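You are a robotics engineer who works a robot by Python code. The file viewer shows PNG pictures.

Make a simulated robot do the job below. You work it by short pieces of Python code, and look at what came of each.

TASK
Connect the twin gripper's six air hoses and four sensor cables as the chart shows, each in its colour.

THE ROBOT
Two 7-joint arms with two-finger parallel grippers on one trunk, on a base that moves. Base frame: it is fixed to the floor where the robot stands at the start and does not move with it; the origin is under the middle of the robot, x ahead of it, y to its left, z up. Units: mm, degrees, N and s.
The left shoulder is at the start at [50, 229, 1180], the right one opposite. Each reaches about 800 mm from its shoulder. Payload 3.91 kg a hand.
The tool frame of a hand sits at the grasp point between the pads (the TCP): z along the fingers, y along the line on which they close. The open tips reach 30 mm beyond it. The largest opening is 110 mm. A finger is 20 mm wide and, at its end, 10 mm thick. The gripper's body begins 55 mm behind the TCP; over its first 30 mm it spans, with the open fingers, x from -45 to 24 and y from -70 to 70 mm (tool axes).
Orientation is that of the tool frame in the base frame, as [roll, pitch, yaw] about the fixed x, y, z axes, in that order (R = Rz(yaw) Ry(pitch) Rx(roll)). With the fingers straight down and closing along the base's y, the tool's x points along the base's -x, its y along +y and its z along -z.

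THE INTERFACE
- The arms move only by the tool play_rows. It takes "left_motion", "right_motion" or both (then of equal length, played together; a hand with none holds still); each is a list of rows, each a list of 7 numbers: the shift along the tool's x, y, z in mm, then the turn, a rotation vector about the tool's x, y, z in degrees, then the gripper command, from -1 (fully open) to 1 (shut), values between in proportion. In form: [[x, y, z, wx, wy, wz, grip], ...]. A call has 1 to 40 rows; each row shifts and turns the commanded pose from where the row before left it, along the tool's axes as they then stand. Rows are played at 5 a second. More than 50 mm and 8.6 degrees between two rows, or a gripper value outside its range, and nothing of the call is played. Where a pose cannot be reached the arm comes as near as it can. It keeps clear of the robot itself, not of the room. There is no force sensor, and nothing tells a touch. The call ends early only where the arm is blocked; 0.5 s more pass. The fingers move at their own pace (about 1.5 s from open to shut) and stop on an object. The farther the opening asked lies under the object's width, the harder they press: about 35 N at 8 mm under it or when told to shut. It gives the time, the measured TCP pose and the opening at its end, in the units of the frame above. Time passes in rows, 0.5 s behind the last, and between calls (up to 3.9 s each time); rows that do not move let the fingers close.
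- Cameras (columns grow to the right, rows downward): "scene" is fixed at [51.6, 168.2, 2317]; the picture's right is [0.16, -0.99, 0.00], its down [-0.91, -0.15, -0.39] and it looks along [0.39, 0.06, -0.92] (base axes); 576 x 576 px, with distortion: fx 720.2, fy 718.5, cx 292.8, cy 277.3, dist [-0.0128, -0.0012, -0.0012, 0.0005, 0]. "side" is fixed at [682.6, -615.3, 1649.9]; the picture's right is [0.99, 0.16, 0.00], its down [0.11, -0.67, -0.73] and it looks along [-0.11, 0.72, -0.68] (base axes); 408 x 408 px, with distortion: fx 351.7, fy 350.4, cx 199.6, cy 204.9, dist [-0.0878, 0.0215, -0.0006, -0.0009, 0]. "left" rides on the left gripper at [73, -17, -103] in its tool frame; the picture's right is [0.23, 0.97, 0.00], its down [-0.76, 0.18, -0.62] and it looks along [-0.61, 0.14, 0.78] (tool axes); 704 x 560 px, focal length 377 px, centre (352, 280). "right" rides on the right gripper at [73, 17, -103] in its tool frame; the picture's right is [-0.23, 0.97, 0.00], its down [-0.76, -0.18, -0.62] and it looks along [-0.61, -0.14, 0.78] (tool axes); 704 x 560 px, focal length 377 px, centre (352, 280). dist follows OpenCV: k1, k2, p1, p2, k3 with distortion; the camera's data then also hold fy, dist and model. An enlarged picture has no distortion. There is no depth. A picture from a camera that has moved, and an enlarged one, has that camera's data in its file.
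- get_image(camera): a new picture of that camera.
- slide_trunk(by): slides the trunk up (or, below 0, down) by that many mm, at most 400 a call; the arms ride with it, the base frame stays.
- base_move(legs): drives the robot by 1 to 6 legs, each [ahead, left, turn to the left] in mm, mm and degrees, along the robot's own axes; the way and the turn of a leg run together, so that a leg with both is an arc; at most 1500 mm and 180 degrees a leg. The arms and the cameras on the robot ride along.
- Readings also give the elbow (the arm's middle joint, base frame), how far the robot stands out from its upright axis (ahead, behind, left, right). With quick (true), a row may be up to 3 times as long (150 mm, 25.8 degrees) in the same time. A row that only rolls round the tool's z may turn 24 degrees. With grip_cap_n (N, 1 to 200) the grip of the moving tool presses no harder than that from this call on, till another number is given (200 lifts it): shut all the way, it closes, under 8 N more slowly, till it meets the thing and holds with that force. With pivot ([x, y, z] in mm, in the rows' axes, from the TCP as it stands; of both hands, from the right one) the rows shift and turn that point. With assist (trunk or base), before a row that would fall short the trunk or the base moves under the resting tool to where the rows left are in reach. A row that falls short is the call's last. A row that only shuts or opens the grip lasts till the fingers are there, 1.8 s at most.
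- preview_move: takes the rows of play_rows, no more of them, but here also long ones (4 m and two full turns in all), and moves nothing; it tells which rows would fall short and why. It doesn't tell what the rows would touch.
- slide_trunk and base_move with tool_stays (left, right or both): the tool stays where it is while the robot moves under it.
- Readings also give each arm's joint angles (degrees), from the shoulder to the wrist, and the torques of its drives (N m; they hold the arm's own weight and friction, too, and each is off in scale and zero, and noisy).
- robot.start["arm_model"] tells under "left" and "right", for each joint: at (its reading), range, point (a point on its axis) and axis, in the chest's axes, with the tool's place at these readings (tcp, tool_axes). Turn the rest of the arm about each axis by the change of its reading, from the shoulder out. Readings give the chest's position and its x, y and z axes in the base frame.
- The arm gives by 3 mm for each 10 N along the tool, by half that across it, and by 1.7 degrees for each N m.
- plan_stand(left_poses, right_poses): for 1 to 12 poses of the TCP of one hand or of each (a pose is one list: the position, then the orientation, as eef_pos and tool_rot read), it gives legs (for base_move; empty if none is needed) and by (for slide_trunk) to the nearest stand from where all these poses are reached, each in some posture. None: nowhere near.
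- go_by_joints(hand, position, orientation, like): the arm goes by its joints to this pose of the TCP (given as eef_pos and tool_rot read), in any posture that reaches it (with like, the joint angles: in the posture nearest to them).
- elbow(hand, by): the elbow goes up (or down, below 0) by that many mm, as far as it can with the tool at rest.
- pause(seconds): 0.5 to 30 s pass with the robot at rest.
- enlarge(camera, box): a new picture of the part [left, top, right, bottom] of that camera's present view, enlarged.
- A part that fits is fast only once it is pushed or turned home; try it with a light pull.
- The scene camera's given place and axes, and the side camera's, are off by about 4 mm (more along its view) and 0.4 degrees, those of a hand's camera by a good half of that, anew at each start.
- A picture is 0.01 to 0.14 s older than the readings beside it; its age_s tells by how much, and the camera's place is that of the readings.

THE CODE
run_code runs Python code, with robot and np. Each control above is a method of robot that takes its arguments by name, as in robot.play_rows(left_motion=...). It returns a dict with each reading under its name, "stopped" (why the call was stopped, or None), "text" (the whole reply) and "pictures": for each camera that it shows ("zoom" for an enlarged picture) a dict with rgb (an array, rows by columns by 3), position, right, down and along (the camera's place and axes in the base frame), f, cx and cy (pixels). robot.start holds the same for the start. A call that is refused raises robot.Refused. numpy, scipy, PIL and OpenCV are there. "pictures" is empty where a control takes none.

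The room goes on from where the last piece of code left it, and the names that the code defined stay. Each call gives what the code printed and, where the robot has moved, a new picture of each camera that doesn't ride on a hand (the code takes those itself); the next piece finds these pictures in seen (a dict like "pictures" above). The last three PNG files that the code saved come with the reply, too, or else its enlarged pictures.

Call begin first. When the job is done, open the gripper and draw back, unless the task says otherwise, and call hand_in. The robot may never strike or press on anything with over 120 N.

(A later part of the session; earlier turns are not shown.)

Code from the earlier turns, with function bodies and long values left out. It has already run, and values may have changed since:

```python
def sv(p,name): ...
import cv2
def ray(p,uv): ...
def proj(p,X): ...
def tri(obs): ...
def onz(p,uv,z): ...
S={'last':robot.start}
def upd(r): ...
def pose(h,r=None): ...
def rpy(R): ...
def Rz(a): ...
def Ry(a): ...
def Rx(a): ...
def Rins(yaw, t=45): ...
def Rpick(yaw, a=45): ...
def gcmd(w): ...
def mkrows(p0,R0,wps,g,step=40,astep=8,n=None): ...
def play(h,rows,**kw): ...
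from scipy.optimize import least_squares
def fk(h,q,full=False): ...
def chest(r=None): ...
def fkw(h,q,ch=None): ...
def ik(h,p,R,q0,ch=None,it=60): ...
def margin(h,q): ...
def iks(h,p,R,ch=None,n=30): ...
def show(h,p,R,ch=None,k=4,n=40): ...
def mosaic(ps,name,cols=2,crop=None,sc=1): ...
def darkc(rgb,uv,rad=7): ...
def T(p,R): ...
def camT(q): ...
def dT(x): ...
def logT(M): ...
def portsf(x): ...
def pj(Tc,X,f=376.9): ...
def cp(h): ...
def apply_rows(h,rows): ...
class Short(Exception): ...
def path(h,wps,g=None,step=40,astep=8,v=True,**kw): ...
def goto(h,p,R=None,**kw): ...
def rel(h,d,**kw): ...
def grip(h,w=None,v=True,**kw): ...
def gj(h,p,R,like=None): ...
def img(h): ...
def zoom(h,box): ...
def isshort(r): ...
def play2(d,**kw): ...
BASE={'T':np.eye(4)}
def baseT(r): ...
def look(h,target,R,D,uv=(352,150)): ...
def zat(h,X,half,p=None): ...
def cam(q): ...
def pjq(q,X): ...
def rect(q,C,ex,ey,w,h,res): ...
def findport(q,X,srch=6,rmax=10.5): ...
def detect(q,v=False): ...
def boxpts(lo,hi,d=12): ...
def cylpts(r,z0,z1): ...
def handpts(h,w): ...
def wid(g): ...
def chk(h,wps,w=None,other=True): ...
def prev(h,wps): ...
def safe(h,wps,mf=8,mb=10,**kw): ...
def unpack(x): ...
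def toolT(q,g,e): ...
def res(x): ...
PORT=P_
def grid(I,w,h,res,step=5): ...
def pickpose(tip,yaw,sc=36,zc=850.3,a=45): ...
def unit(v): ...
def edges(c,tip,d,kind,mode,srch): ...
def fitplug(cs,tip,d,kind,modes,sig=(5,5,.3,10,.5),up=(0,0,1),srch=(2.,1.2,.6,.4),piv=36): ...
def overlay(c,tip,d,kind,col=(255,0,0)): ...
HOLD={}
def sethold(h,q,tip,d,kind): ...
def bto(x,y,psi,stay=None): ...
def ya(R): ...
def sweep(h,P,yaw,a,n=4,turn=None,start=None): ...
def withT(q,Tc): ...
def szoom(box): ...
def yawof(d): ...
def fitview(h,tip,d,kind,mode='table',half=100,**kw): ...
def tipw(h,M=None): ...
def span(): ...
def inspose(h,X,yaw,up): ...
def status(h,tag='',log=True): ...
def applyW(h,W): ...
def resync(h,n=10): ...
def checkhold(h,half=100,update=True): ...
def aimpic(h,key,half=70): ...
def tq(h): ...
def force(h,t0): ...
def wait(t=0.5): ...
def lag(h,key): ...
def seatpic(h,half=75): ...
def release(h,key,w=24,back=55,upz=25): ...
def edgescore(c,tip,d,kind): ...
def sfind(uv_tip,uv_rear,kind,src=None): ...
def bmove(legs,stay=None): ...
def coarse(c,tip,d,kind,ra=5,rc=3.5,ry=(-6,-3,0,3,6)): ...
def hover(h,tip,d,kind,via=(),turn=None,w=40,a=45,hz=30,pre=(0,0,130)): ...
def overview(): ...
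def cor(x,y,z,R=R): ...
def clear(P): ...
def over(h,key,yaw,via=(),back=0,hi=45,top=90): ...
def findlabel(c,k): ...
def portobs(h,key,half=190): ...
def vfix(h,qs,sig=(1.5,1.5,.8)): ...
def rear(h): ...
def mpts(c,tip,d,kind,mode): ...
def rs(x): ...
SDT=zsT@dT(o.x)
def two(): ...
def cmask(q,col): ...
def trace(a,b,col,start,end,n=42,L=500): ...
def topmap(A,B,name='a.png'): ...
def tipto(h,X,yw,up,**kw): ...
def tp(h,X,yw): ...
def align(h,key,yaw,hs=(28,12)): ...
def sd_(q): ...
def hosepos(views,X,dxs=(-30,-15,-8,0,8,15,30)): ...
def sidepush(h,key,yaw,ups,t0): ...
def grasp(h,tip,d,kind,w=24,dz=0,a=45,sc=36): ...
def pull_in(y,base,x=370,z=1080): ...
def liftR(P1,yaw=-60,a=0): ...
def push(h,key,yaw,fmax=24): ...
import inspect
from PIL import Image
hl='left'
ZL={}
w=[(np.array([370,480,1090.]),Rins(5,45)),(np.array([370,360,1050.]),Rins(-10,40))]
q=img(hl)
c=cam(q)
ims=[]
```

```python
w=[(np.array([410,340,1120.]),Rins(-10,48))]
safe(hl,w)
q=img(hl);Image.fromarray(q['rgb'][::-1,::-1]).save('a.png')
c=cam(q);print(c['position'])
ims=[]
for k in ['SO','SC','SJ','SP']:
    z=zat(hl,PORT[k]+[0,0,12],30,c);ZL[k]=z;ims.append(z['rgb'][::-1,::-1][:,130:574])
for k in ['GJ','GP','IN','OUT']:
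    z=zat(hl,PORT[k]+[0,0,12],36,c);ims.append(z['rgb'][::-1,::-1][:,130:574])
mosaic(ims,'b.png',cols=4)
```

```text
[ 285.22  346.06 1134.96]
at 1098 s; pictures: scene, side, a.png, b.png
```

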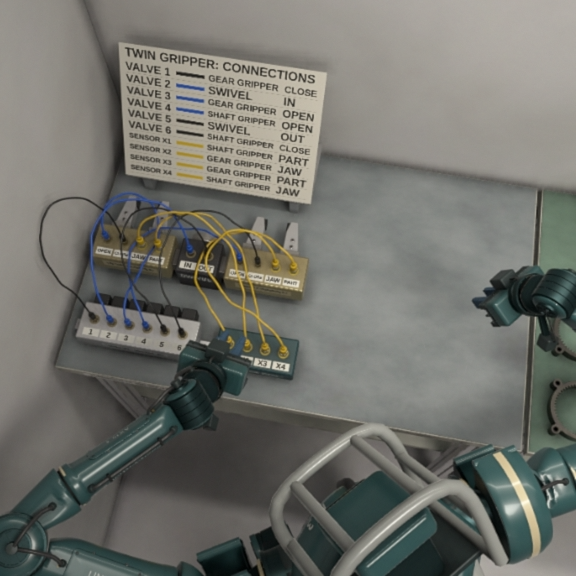

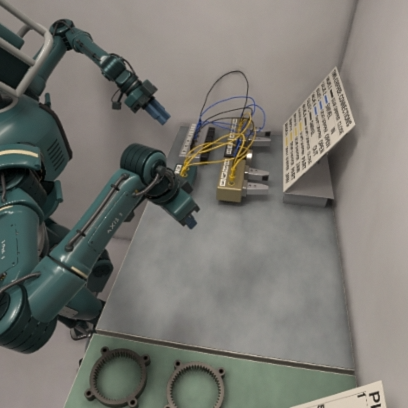

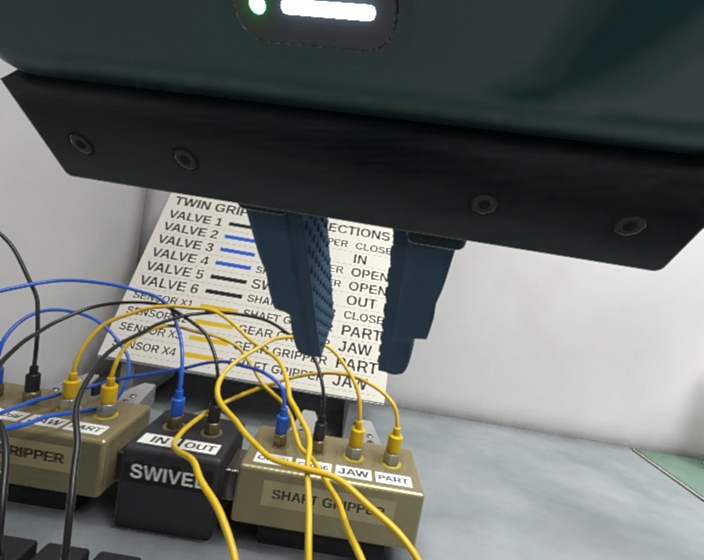

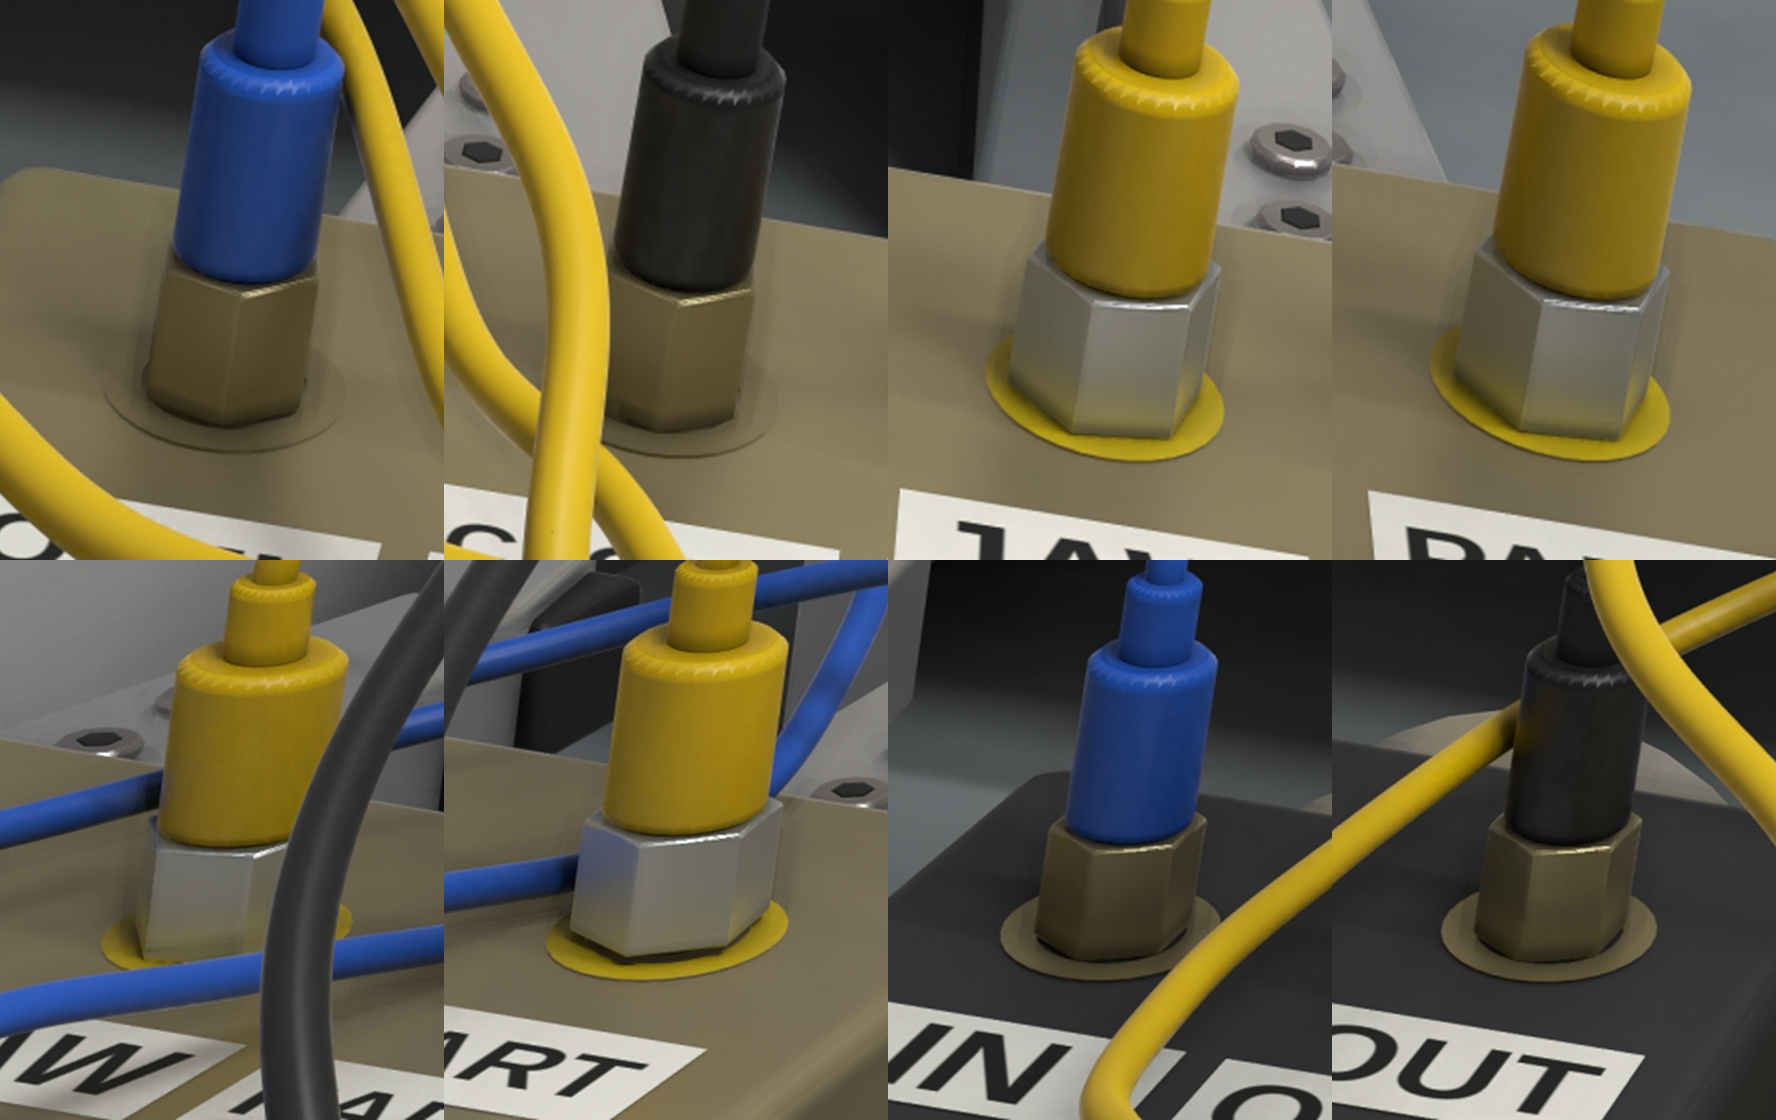

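```python
def mark(p,pts,sc=1.5,flip=False):
    im=cv2.resize(p['rgb'],None,fx=sc,fy=sc,interpolation=cv2.INTER_CUBIC)
    if flip: im=im[::-1,::-1]
    im=np.ascontiguousarray(im);H,W=im.shape[:2]
    for X,lab in pts:
        uv=(proj(p,np.array(X,float))[0]+.5)*sc
        if flip: uv=np.array([W,H])-uv
        u,v=int(uv[0]),int(uv[1]);cv2.circle(im,(u,v),3,(255,0,0),-1)
        if lab: cv2.putText(im,lab,(u+5,v+4),cv2.FONT_HERSHEY_SIMPLEX,.45,(255,0,0),1,cv2.LINE_AA)
    return im
G=PORT['GP'];pts=[(G+[0,0,z-G[2]],str(z)) for z in (930,970,1000,1030,1060)]
VA=szoom([80,175,240,335])
VB=zoom('side',[190,75,280,165])
VC=cam(zoom(hl,[404,60,704,299]))
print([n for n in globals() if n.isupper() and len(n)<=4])
Image.fromarray(mark(VA,pts,1.8)).save('a.png')
Image.fromarray(mark(VB,pts,2.4)).save('b.png')
Image.fromarray(mark(VC,pts,1.6,True)).save('c.png')
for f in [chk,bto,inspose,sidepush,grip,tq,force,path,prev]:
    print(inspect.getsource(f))
```

```text
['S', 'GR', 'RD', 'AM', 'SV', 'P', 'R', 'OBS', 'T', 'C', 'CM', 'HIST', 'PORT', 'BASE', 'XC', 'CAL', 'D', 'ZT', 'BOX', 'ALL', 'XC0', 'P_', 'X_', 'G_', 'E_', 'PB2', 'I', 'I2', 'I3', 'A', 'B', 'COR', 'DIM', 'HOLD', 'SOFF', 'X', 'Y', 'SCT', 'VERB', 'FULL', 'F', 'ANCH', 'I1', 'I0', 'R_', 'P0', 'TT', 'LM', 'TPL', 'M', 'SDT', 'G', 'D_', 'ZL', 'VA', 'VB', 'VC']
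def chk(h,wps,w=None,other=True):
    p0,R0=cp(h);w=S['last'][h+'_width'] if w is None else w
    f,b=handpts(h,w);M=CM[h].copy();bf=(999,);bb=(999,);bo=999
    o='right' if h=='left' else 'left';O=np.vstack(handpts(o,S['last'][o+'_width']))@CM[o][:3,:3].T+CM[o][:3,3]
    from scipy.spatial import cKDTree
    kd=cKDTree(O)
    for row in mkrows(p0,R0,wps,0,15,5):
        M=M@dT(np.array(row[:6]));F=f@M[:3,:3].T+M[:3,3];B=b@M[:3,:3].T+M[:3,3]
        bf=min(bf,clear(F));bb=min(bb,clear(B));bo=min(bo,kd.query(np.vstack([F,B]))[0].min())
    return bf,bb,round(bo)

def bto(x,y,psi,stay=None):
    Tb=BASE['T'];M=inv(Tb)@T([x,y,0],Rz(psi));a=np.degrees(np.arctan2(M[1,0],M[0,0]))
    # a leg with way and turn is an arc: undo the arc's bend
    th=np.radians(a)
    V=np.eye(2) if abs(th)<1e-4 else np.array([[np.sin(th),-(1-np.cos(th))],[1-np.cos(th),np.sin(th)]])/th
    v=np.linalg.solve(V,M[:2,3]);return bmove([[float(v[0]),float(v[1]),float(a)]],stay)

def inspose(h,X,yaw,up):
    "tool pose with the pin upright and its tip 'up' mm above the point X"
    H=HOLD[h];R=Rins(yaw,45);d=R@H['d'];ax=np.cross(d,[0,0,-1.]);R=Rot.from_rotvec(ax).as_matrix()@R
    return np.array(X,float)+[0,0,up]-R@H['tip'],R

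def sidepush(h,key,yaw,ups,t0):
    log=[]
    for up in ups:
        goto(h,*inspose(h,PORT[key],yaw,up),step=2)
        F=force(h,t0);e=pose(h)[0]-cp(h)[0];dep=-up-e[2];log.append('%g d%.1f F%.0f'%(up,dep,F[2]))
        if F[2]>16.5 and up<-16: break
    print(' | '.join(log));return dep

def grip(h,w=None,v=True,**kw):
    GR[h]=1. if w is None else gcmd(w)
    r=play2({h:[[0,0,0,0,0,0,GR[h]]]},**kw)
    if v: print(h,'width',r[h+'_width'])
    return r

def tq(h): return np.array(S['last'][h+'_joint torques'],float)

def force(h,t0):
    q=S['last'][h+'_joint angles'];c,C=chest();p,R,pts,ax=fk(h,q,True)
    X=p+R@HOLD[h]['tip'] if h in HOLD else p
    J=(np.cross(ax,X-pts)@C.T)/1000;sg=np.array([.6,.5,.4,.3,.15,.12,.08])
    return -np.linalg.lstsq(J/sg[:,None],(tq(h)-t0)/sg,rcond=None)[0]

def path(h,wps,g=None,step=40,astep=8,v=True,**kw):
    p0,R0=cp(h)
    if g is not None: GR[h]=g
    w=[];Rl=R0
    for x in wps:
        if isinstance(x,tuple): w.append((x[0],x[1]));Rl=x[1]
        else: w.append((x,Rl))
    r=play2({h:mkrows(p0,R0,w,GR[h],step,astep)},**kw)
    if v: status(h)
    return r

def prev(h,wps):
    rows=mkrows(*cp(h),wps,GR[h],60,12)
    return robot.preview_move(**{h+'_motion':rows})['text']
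at 1098 s; pictures: a.png, b.png, c.png
```

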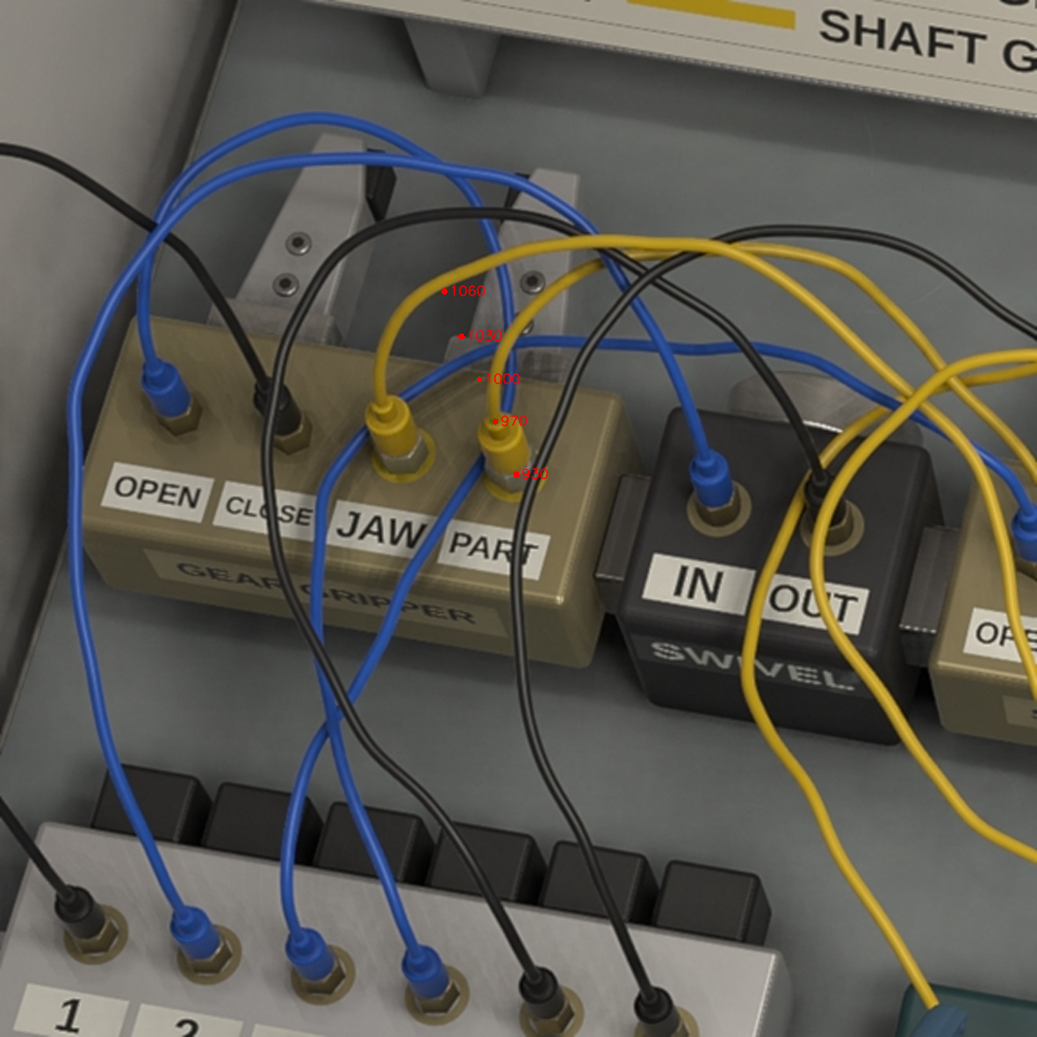

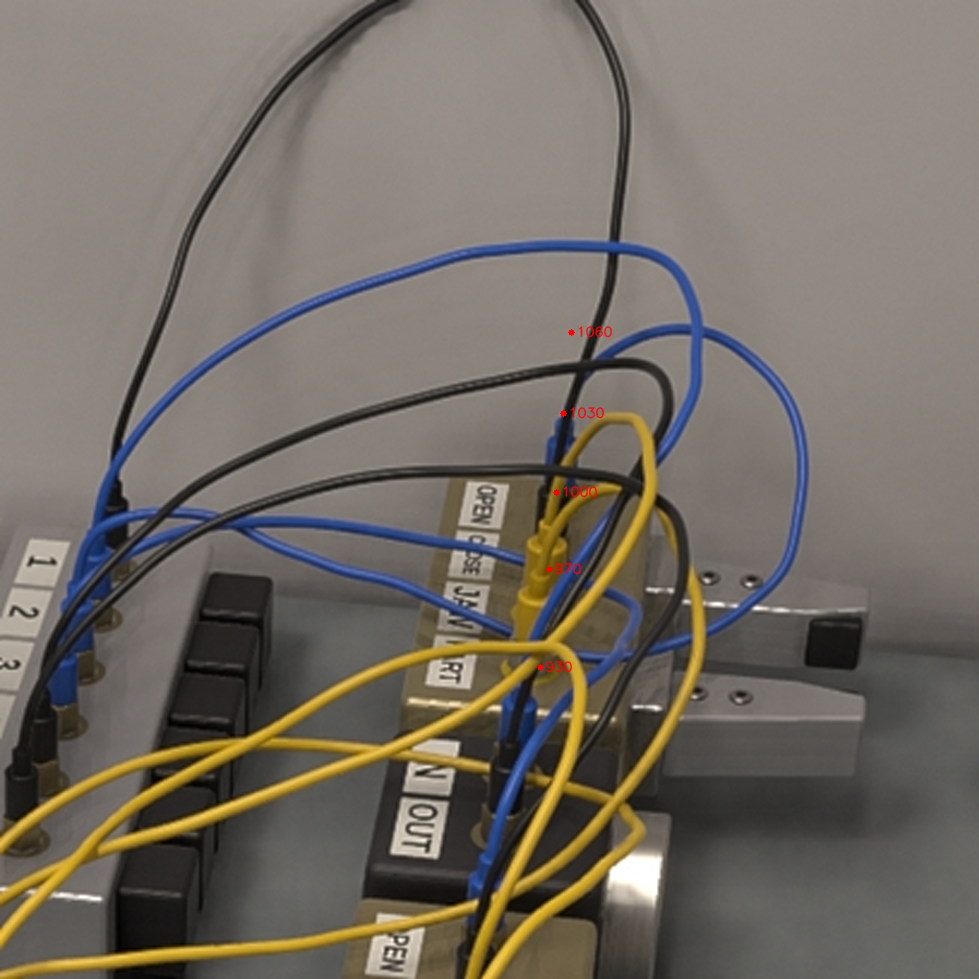

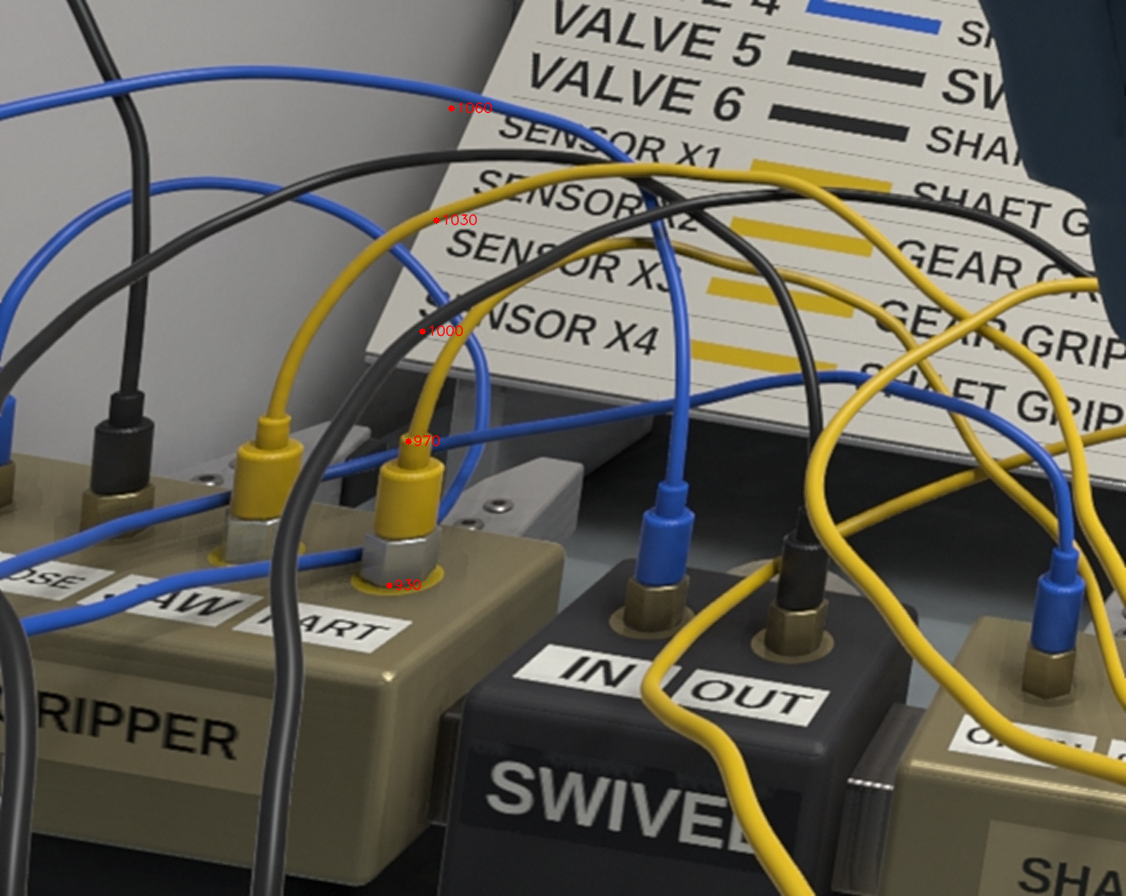

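```python
TA={'V5':[(537,975),(500,905),(460,840),(420,795),(375,755),(345,705),(305,630),(280,570),(268,500),(268,430),(278,360),(305,295),(345,245),(400,220),(470,213),(540,216),(600,245),(660,285),(730,325),(785,395),(820,475)],
'V6':[(648,995),(615,915),(580,835),(540,760),(522,690),(517,600),(525,510),(550,430),(580,360),(620,300),(670,262),(740,237),(820,231),(900,241),(970,283),(1037,330)],
'V2':[(180,912),(150,840),(115,765),(88,660),(76,550),(75,420),(95,330),(135,265),(180,212),(240,172),(320,158),(400,161),(480,174),(550,197),(600,245),(650,325),(685,395),(705,455)],
'X2':[(380,400),(385,340),(420,298),(480,267),(540,248),(620,241),(700,245),(760,265),(830,325),(900,387)],
'X3':[(495,420),(500,360),(525,315),(575,275),(640,255),(760,247),(850,270)]}
TC={'V5':[(0,395),(60,320),(140,268),(220,222),(300,188),(380,165),(460,156),(560,156),(640,178),(720,225),(780,285),(808,370),(815,440),(810,520)],
'V6':[(266,896),(280,760),(288,660),(285,560),(310,470),(360,395),(430,325),(520,272),(600,232),(700,204),(800,194),(900,196),(1000,217),(1080,272)],
'V2':[(0,112),(100,92),(200,75),(300,73),(400,87),(500,108),(580,130),(635,172),(665,240),(682,340),(678,480)],
'X2':[(275,420),(292,350),(340,280),(400,232),(480,200),(560,178),(650,170),(760,176),(830,202),(900,258),(970,322)],
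'X3':[(418,440),(435,370),(475,318),(540,272),(610,245),(680,250),(760,272),(850,295)]}
TB={'V5':[(40,705),(60,640),(110,570),(180,500),(270,445),(370,408),(480,382),(580,367),(640,364),(668,390),(660,440),(620,510),(570,600),(535,660),(515,740)],
'V6':[(22,765),(40,680),(90,610),(160,548),(250,503),(350,478),(450,470),(550,470),(620,478),(665,505),(685,560),(665,630),(620,700),(570,780),(500,870)],
'V2':[(100,540),(115,470),(170,400),(260,332),(360,288),(460,255),(560,245),(640,250),(685,280),(698,340),(690,410),(655,465),(590,540),(525,660)],
'X2':[(545,530),(570,455),(600,420),(635,420),(650,470),(635,540),(590,610),(530,665)],
'X3':[(540,580),(560,515),(605,490),(660,510),(690,570),(700,650)]}
def dens(L,n=12):
    L=np.array(L,float);return np.vstack([np.linspace(L[i],L[i+1],n,endpoint=False) for i in range(len(L)-1)]+[L[-1:]])
VBc=withT(VB,SDT)
def rayp(p,uv):
    d=np.array(p['along'])+np.array(p['right'])*(uv[0]-p['cx'])/p['f']+np.array(p['down'])*(uv[1]-p['cy'])/p['f'];return np.array(p['position']),d
HOSE={}
for k in TA:
    Cc=(np.array([1126,896])-dens(TC[k],30))/1.6-.5;Bb=dens(TB[k],30)/2.4-.5
    out=[]
    for uv in np.array(TA[k])/1.8-.5:
        o,d=rayp(VA,uv);zs=np.arange(925,1110,1.);Xs=o+((zs-o[2])/d[2])[:,None]*d
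        eb=np.linalg.norm(proj(VBc,Xs)[:,None]-Bb,axis=2).min(1)*.75
        uc=proj(VC,Xs);ec=np.linalg.norm(uc[:,None]-Cc,axis=2).min(1)*.4
        e=np.hypot(eb,np.minimum(ec,8));i=e.argmin();out.append(list(Xs[i])+[eb[i],ec[i]])
    out=np.array(out);HOSE[k]=out[:,:3];print(k);print(np.round(out).astype(int).tolist())
```

```text
V5
[[486, 508, 934, 0, 180], [497, 518, 962, 0, 120], [511, 531, 978, 0, 81], [521, 544, 985, 0, 60], [531, 560, 988, 0, 48], [544, 572, 992, 1, 33], [564, 589, 998, 0, 13], [582, 601, 999, 1, 3], [603, 610, 1003, 1, 1], [624, 614, 1009, 1, 1], [646, 615, 1014, 1, 0], [666, 610, 1022, 0, 0], [681, 599, 1030, 1, 0], [690, 583, 1035, 2, 1], [693, 560, 1041, 0, 0], [694, 537, 1044, 1, 1], [689, 517, 1041, 2, 1], [681, 498, 1035, 2, 2], [675, 475, 1026, 0, 0], [663, 458, 1006, 0, 0], [655, 449, 969, 0, 1]]
V6
[[485, 472, 933, 0, 67], [497, 480, 970, 0, 2], [515, 492, 989, 0, 2], [533, 507, 1000, 1, 3], [552, 516, 1007, 1, 2], [578, 522, 1015, 0, 1], [605, 525, 1021, 0, 0], [631, 522, 1026, 0, 0], [653, 517, 1031, 0, 0], [674, 509, 1035, 0, 0], [687, 495, 1039, 1, 1], [697, 475, 1044, 1, 0], [701, 450, 1047, 1, 0], [702, 425, 1046, 1, 0], [695, 402, 1038, 1, 2], [687, 380, 1029, 0, 12]]
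V2
[[489, 625, 932, 0, 298], [500, 629, 966, 0, 236], [516, 640, 984, 1, 194], [542, 651, 1003, 0, 142], [571, 659, 1017, 0, 95], [608, 666, 1031, 0, 47], [637, 666, 1037, 0, 15], [657, 657, 1044, 0, 1], [675, 646, 1049, 0, 1], [690, 630, 1053, 2, 1], [697, 606, 1055, 1, 0], [701, 582, 1054, 1, 0], [701, 557, 1052, 0, 0], [700, 535, 1046, 0, 1], [691, 519, 1036, 1, 1], [674, 502, 1019, 0, 1], [663, 491, 996, 0, 1], [652, 485, 976, 3, 2]]
X2
[[657, 594, 971, 1, 3], [664, 588, 1001, 1, 1], [672, 575, 1020, 0, 0], [680, 555, 1032, 1, 0], [685, 536, 1041, 1, 0], [688, 510, 1047, 2, 1], [690, 485, 1049, 0, 0], [688, 466, 1045, 0, 0], [677, 443, 1033, 3, 3], [663, 419, 1025, 2, 1]]
X3
[[656, 556, 970, 0, 2], [665, 551, 998, 0, 1], [676, 544, 1009, 1, 1], [689, 529, 1017, 2, 2], [697, 509, 1022, 1, 0], [709, 474, 1015, 1, 0], [677, 433, 1071, 0, 46]]
at 1098 s; pictures: none, as the robot has not moved
```

```python
HP=np.vstack([dens(HOSE[k][:-1] if k=='X3' else HOSE[k],8) for k in HOSE]);HL=sum([[k]*len(dens(HOSE[k][:-1] if k=='X3' else HOSE[k],8)) for k in HOSE],[])
def sdbox(Q,a,b):
    a=np.array(a,float);b=np.array(b,float);d=np.maximum(a-Q,Q-b);return np.linalg.norm(np.maximum(d,0),axis=1)+np.minimum(d.max(1),0)
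def hoseclr(h,P,R,w=22):
    Q=(HP-P)@R;s_=-1 if h=='left' else 1;o={}
    for n,a,b in [('f1',[-10,w/2,-55],[10,w/2+15,30]),('f2',[-10,-w/2-15,-55],[10,-w/2,30]),('body',[-24,-70,-110],[24,70,-55]),('bump',[-45,-22,-105],[-24,22,-55]),('cam',[60,s_*19-20,-135],[102,s_*19+20,-92])]:
        d=sdbox(Q,a,b)-2;i=d.argmin();o[n]=(int(round(d[i])),HL[i])
    return o
GPT=PORT['GP']+[0,0,25.5]
for t in (10,15,20,25):
    for yaw in (-15,0,15,30):
        R=Rins(yaw,t);P=GPT-R@np.array([0,0,21.])
        print(t,yaw,np.round(P),hoseclr('left',P,R))
R=Rins(10,20);P=GPT-R@np.array([0,0,21.])
print(prev('left',[(P+[-30,0,130],R),(P,R)]))
print(BASE['T'][:2,3]);print(S['last']['text'])
```

```text
10 -15 [652. 556. 977.] {'f1': (2, 'X2'), 'f2': (8, 'X3'), 'body': (1, 'V6'), 'bump': (-2, 'X2'), 'cam': (43, 'V6')}
10 0 [652. 556. 977.] {'f1': (6, 'X2'), 'f2': (6, 'V6'), 'body': (-1, 'V6'), 'bump': (-4, 'X2'), 'cam': (39, 'V6')}
10 15 [652. 555. 977.] {'f1': (9, 'X2'), 'f2': (2, 'V6'), 'body': (-3, 'V6'), 'bump': (-2, 'X2'), 'cam': (38, 'V6')}
10 30 [653. 554. 977.] {'f1': (9, 'X3'), 'f2': (1, 'V6'), 'body': (-8, 'X2'), 'bump': (-2, 'X2'), 'cam': (37, 'V6')}
15 -15 [651. 557. 976.] {'f1': (5, 'X2'), 'f2': (9, 'X3'), 'body': (1, 'V6'), 'bump': (4, 'X2'), 'cam': (40, 'V6')}
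15 0 [651. 556. 976.] {'f1': (8, 'X2'), 'f2': (5, 'V6'), 'body': (-1, 'V6'), 'bump': (2, 'X2'), 'cam': (34, 'V6')}
15 15 [651. 554. 976.] {'f1': (9, 'X3'), 'f2': (-1, 'V6'), 'body': (-3, 'V6'), 'bump': (0, 'X2'), 'cam': (32, 'V6')}
15 30 [651. 553. 976.] {'f1': (9, 'X3'), 'f2': (0, 'V6'), 'body': (-6, 'V6'), 'bump': (1, 'X2'), 'cam': (33, 'V6')}
20 -15 [649. 557. 976.] {'f1': (7, 'X2'), 'f2': (9, 'X3'), 'body': (-2, 'V6'), 'bump': (10, 'X2'), 'cam': (38, 'V6')}
20 0 [649. 556. 976.] {'f1': (8, 'X2'), 'f2': (4, 'V6'), 'body': (-4, 'V6'), 'bump': (10, 'X2'), 'cam': (27, 'V6')}
20 15 [649. 554. 976.] {'f1': (9, 'X3'), 'f2': (-1, 'V6'), 'body': (-5, 'V6'), 'bump': (5, 'X2'), 'cam': (25, 'V6')}
20 30 [650. 552. 976.] {'f1': (9, 'X3'), 'f2': (0, 'V6'), 'body': (-6, 'V6'), 'bump': (4, 'X2'), 'cam': (28, 'V6')}
25 -15 [647. 558. 975.] {'f1': (7, 'X2'), 'f2': (9, 'X3'), 'body': (-4, 'V6'), 'bump': (16, 'V6'), 'cam': (30, 'V5')}
25 0 [647. 556. 975.] {'f1': (9, 'X3'), 'f2': (4, 'V6'), 'body': (-6, 'V6'), 'bump': (14, 'V6'), 'cam': (21, 'V6')}
25 15 [647. 553. 975.] {'f1': (9, 'X3'), 'f2': (-1, 'V6'), 'body': (-8, 'V6'), 'bump': (12, 'V6'), 'cam': (15, 'V6')}
25 30 [648. 551. 975.] {'f1': (9, 'X3'), 'f2': (0, 'V6'), 'body': (-8, 'V6'), 'bump': (8, 'X2'), 'cam': (23, 'V6')}
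left hand would fall short: row 5, 6, 7, 8 (row 5: the arm is stretched; short by 18.0 mm and 2.0 degrees; no clear posture reaches the last pose from here; it does with the base 100.0 mm ahead and 0.0 to the left; with assist the robot looks for a place from which the rows are in reach)
[71.8 33.4]
time_s: 1098.1
left_eef_pos: [412.0, 340.2, 1117.9]
left_tool_rot: [179.9, 47.9, 170.2]
left_width: 20.6
left_joint angles: [121.3, 52.0, -111.0, 128.8, 73.1, -44.5, 49.0]
left_joint torques: [10.11, -1.71, 6.06, -2.07, -0.53, 0.52, 0.03]
left_elbow: [36.4, 549.3, 1283.9]
right_eef_pos: [569.8, -100.5, 1130.1]
right_tool_rot: [179.8, 24.9, -130.1]
right_width: 18.5
right_joint angles: [101.4, 92.9, -75.3, 125.4, 99.1, -87.2, 14.3]
right_joint torques: [3.79, -1.9, 5.28, -1.01, -0.34, 0.38, 0.08]
right_elbow: [384.2, -406.5, 1188.0]
left joints allow a turn about the tool's z of: [240.0, -130.0]
trunk travel left (down, up): [-402.0, 101.0]
robot x, y, heading: [71.5, 39.0, 29.9]
stands out: [483.0, 295.0, 528.0, 601.0]
chest position: [71.3, 33.8, 1181.3]
chest axes: [[0.8663, 0.4995, 0.0], [-0.4995, 0.8663, 0.0], [0.0, 0.0, 1.0]]
at 1098 s; pictures: scene, side
```

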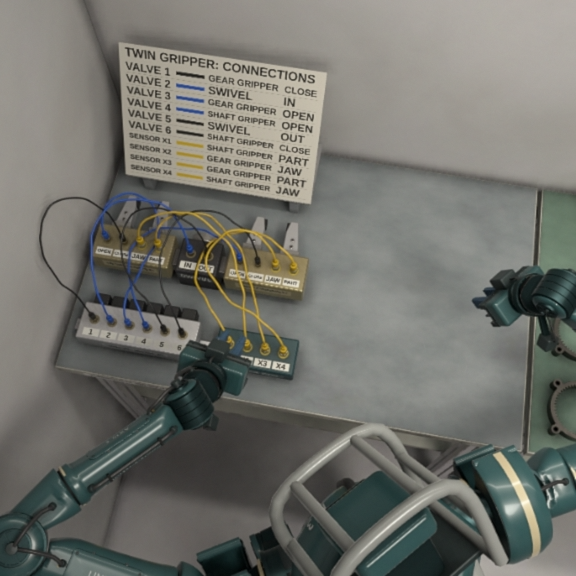

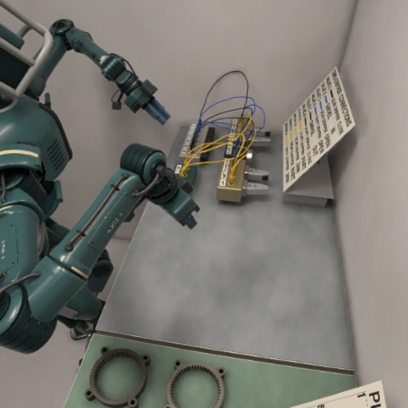

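```python
safe('left',[(np.array([430,370,1150.]),Rins(-5,30))])
r=bto(70,45,0,stay='left')
print(S['last']['stopped'],cp('left')[0],pose('left')[0],cp('right')[0],BASE['T'][:2,3],S['last']['left_elbow'])
```

```text
base [69.8, 48.2, 0.2] z 1182.5 out [391.0, 295.0, 601.0, 601.0] []
None [ 430.  370. 1150.] [ 428.2  372.  1149.1] [ 436.73 -316.24 1130.  ] [69.8 46.2] [142.7, 584.3, 1205.9]
at 1104 s; pictures: scene, side
```

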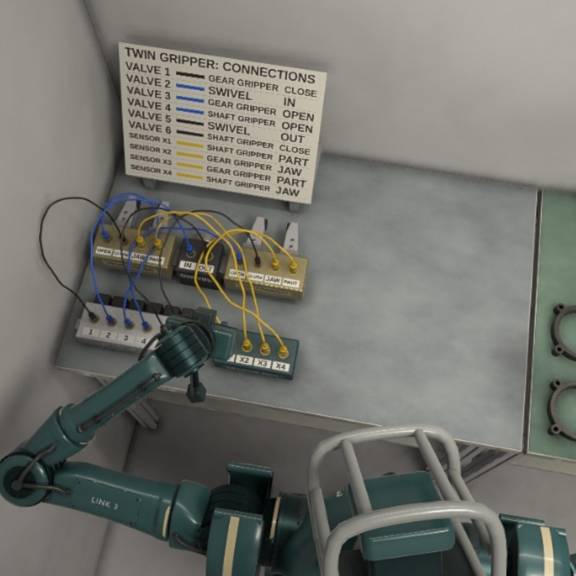

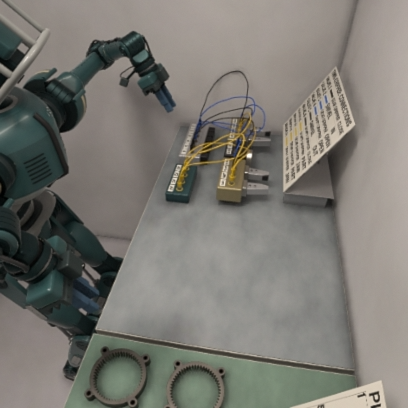

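```python
h='left';RG=Rins(-3,20);PG=GPT-RG@np.array([0,0,21.])
w=[(np.array([560,520,1140.]),RG),(PG+[-15,0,110],RG)]
print(prev(h,w+[(PG+[0,0,-10],RG)]))
safe(h,w,step=25)
print(S['last']['left_elbow'],S['last']['left_joint angles'],cp(h)[0],pose(h)[0])
q=cam(img(h))
pts=[(PORT[k],k) for k in PORT if k[0] in 'GIO']+[(GPT,'g')]
Image.fromarray(mark(q,pts,1.5,True)).save('a.png')
```

```text
every row is in reach
[268.5, 539.5, 1248.2] [116.7, 61.4, -117.5, 64.1, 103.7, -72.0, -3.0] [ 633.79  555.89 1085.73] [ 631.2  558.4 1084. ]
at 1107 s; pictures: scene, side, a.png
```

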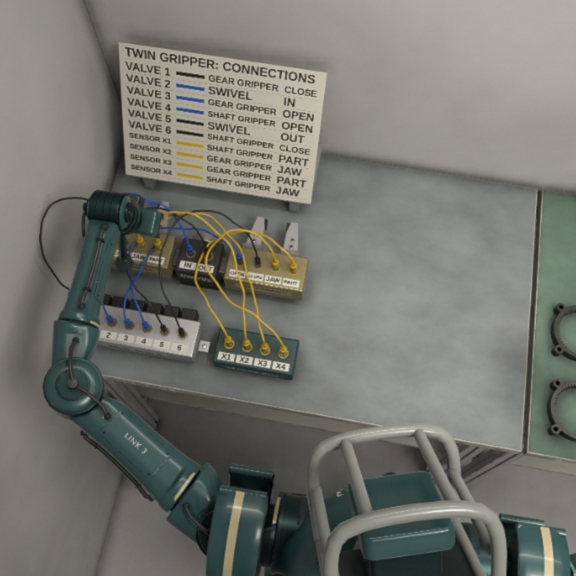

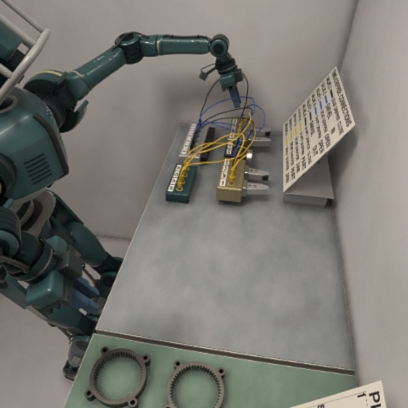

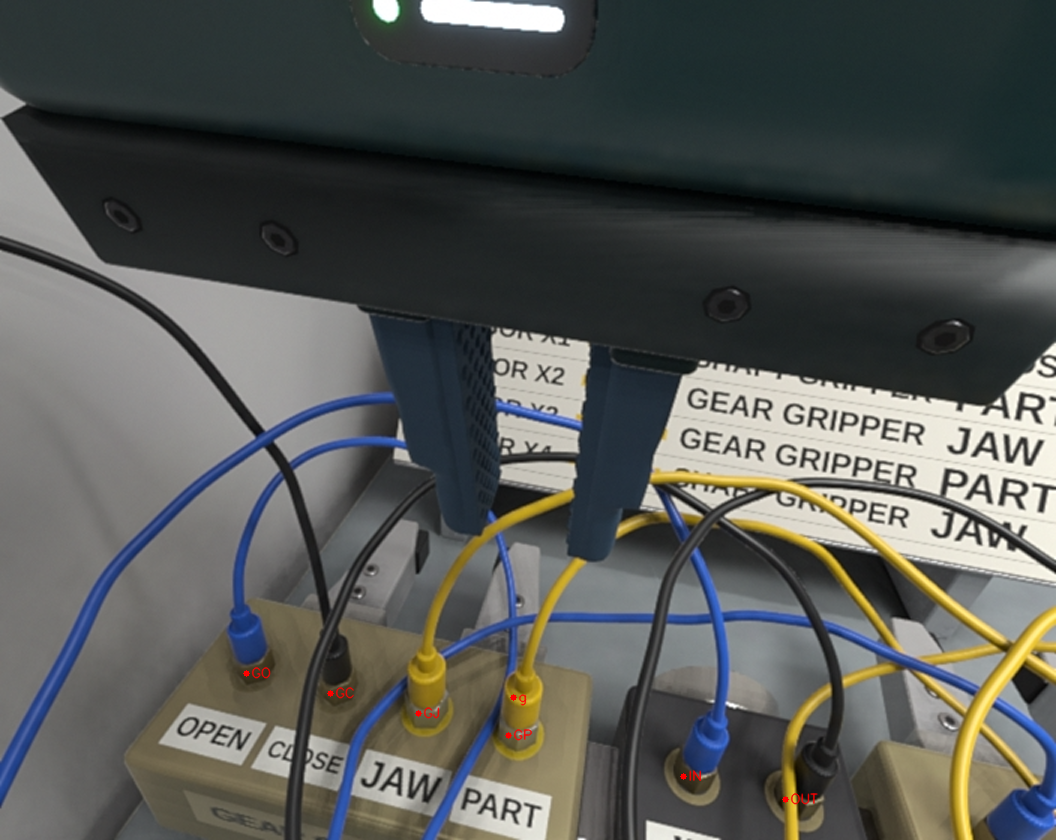

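```python
def tfix(h,q,obs,sc,sig=(3,3,1.5)):
    Hh,Ww=q['rgb'].shape[:2]
    def rs(x):
        p=dict(q);p['position']=np.array(q['position'])+x;r=[]
        for X,uv in obs: r+=list((proj(p,np.array(X,float))[0]-((np.array([Ww*sc,Hh*sc])-uv)/sc-.5))*sc/1.5)
        return np.r_[r,x/np.array(sig)]
    s=least_squares(rs,np.zeros(3));print('shift',s.x,'res',np.round(s.fun[:-3]*1.5,1));applyW(h,T(s.x,np.eye(3)));return s.x
tfix(h,q,[(PORT['GJ'],(428,712)),(PORT['GP'],(519,736)),(PORT['IN'],(693,776)),(PORT['OUT'],(794,797))],1.5)
grip(h,25)
safe(h,[(PG+[-14,0,90],RG),(PG+[-12,0,45],RG)],step=8,mf=2,mb=3)
wait()
q=cam(zoom(h,[210,60,490,283]))
pts=[(PORT[k],k) for k in ['GJ','GP','IN']]+[(GPT,'g'),(PORT['GP']+[0,0,41],'t')]
Image.fromarray(mark(q,pts,1.5,True)).save('a.png')
print(cp(h)[0],pose(h)[0])
```

```text
shift [-1.31  3.73  0.25] res [ 0.1 -1.1  0.3  1.7  0.2  1.1 -0.2 -1.6]
left width 24.8
[ 636.79  555.89 1020.73] [ 635.6  554.3 1019.2]
at 1111 s; pictures: scene, side, a.png
```

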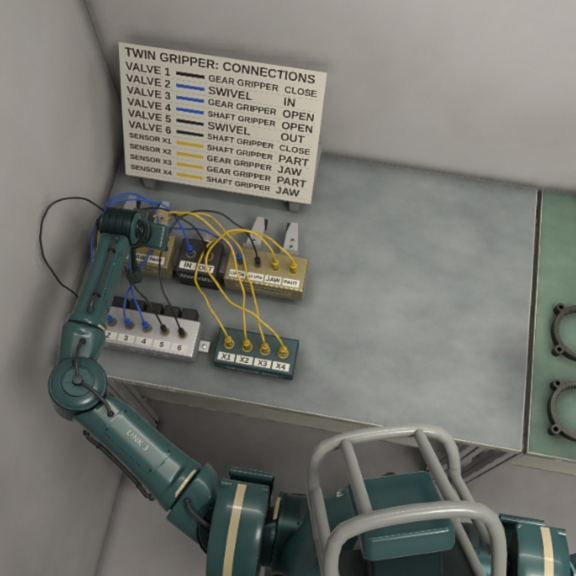

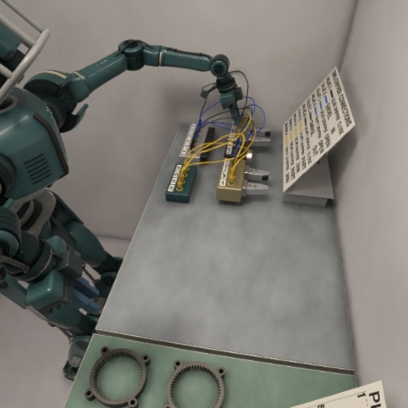

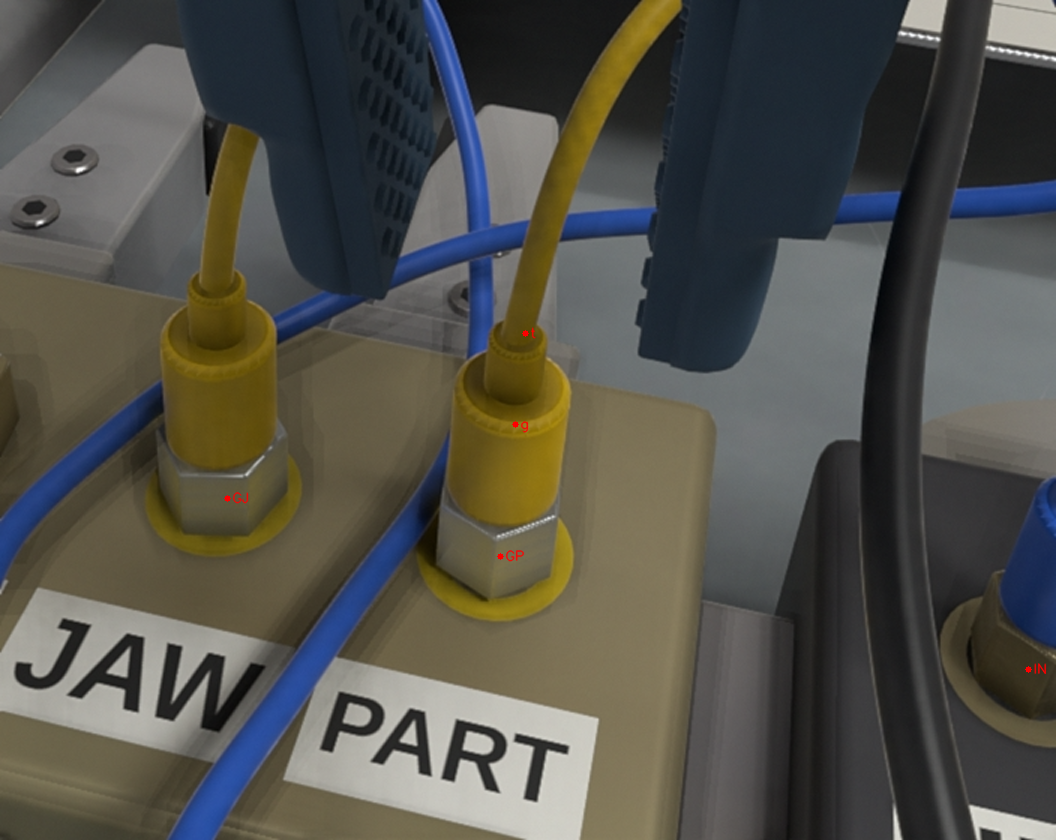

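```python
tfix(h,q,[(PORT['GJ'],(224,494)),(PORT['GP'],(496,556))],1.5,sig=(1.5,1.5,1))
goto(h,PG+[-5,0,22],RG,step=6);goto(h,PG+[0,0,-1],RG,step=4)
wait()
q=cam(zoom(h,[210,90,490,313]))
Image.fromarray(mark(q,pts,1.5,True)).save('a.png')
print(cp(h)[0],pose(h)[0])
b=zoom('side',[190,85,280,175]);Image.fromarray(cv2.resize(b['rgb'],None,fx=2,fy=2,interpolation=cv2.INTER_CUBIC)).save('b.png')
```

```text
shift [-0.1  -0.59 -0.29] res [ 0.1 -2.1 -0.2  1.9]
[648.79 555.89 974.73] [647.  554.6 974. ]
at 1114 s; pictures: scene, side, a.png, b.png
```

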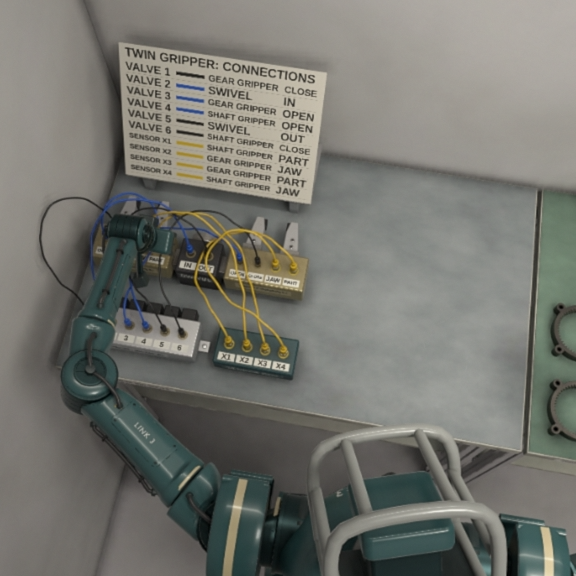

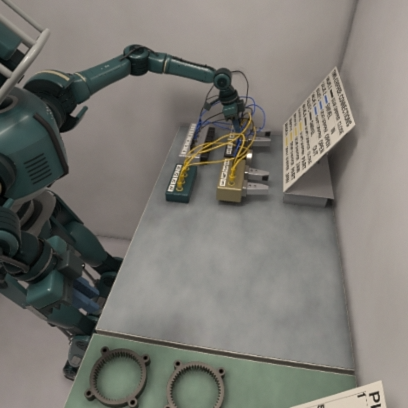

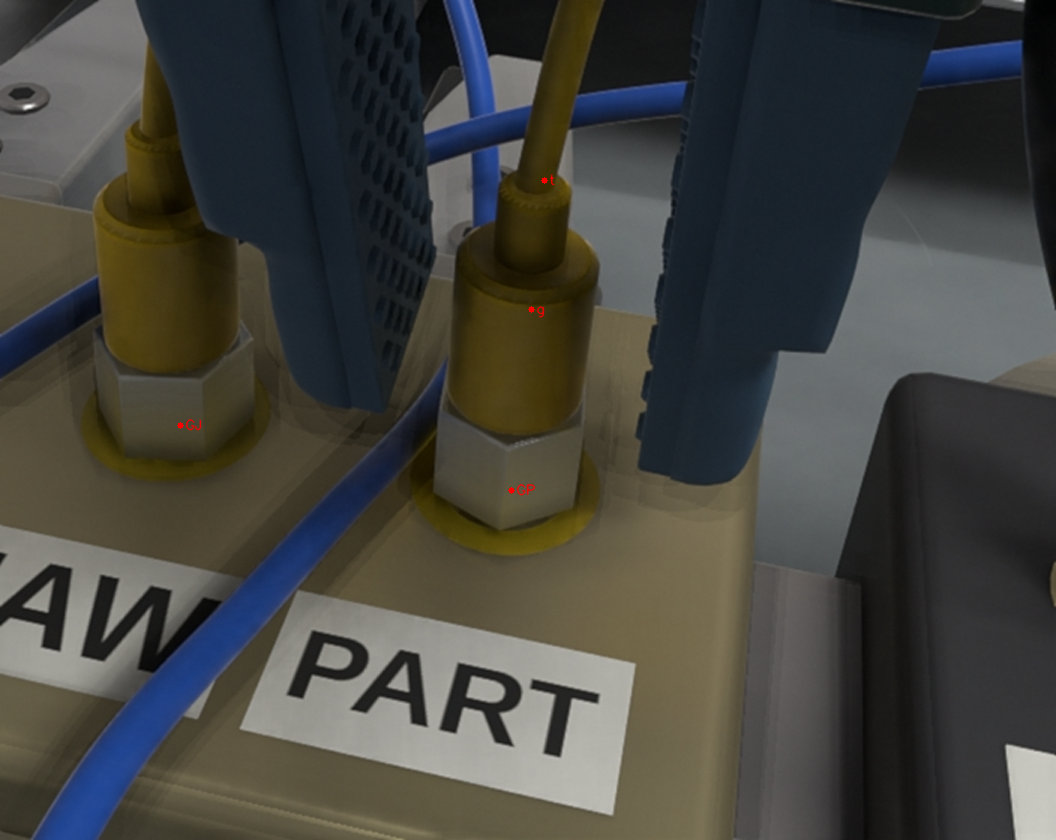

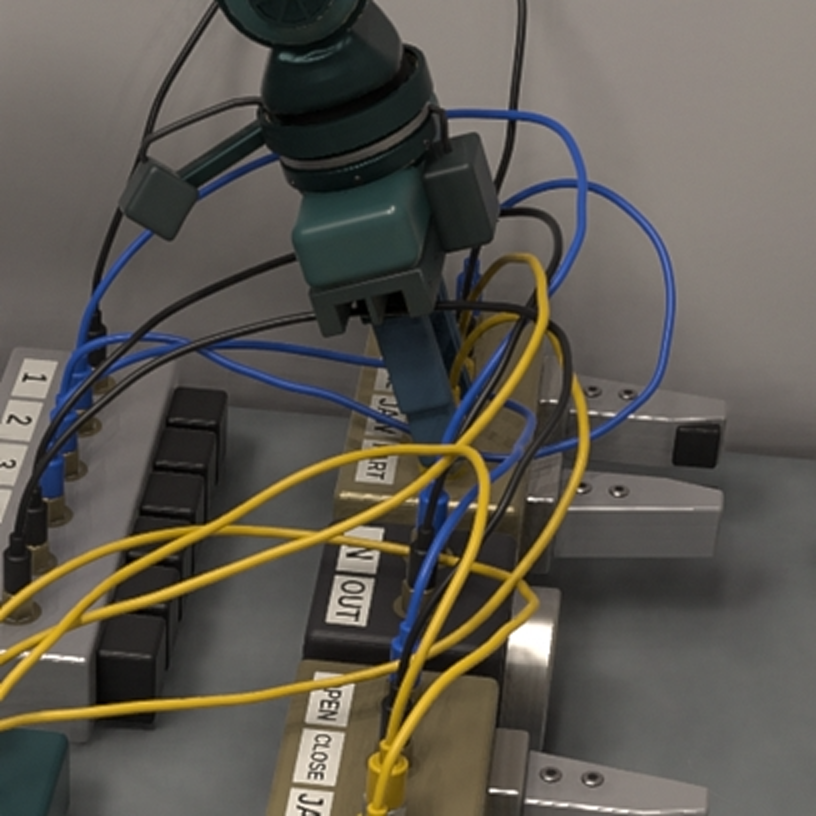

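```python
P1=PG+[0,0.8,-1]
goto(h,P1,RG,step=2);wait()
t0=tq(h)
grip(h);wait()
HOLD[h]=dict(tip=RG.T@(PORT['GP']-[0,0,13]-P1),d=RG.T@np.array([0,0,-1.]),kind='sen')
print('F after grip',force(h,t0),pose(h)[0]-cp(h)[0])
ims=[zat(h,PORT['GP']+[0,0,6],55,cam(img(h)))['rgb'][::-1,::-1]]
for dz in (2,4,6,7.5):
    goto(h,P1-[0,0,dz],RG,step=1.5)
    Fz=force(h,t0);print(dz,np.round(Fz,1),np.round(pose(h)[0]-cp(h)[0],1))
    if dz in (4,6,7.5): ims.append(zat(h,PORT['GP']+[0,0,6],55,cam(img(h)))['rgb'][::-1,::-1])
    if Fz[2]>17: break
mosaic(ims,'a.png',cols=2)
```

```text
left width 13.0
F after grip [ 0.05  1.17 -0.19] [-0.99 -1.19 -0.93]
2 [-1.   0.8  4.1] [-1.  -1.2  1.1]
4 [-1.3  0.8  5.7] [-1.1 -1.2  3.1]
6 [-2.4  1.   8.8] [-1.2 -1.2  5.1]
7.5 [-1.8  1.2 10. ] [-1.9 -1.2  5.9]
at 1118 s; pictures: scene, side, a.png
```

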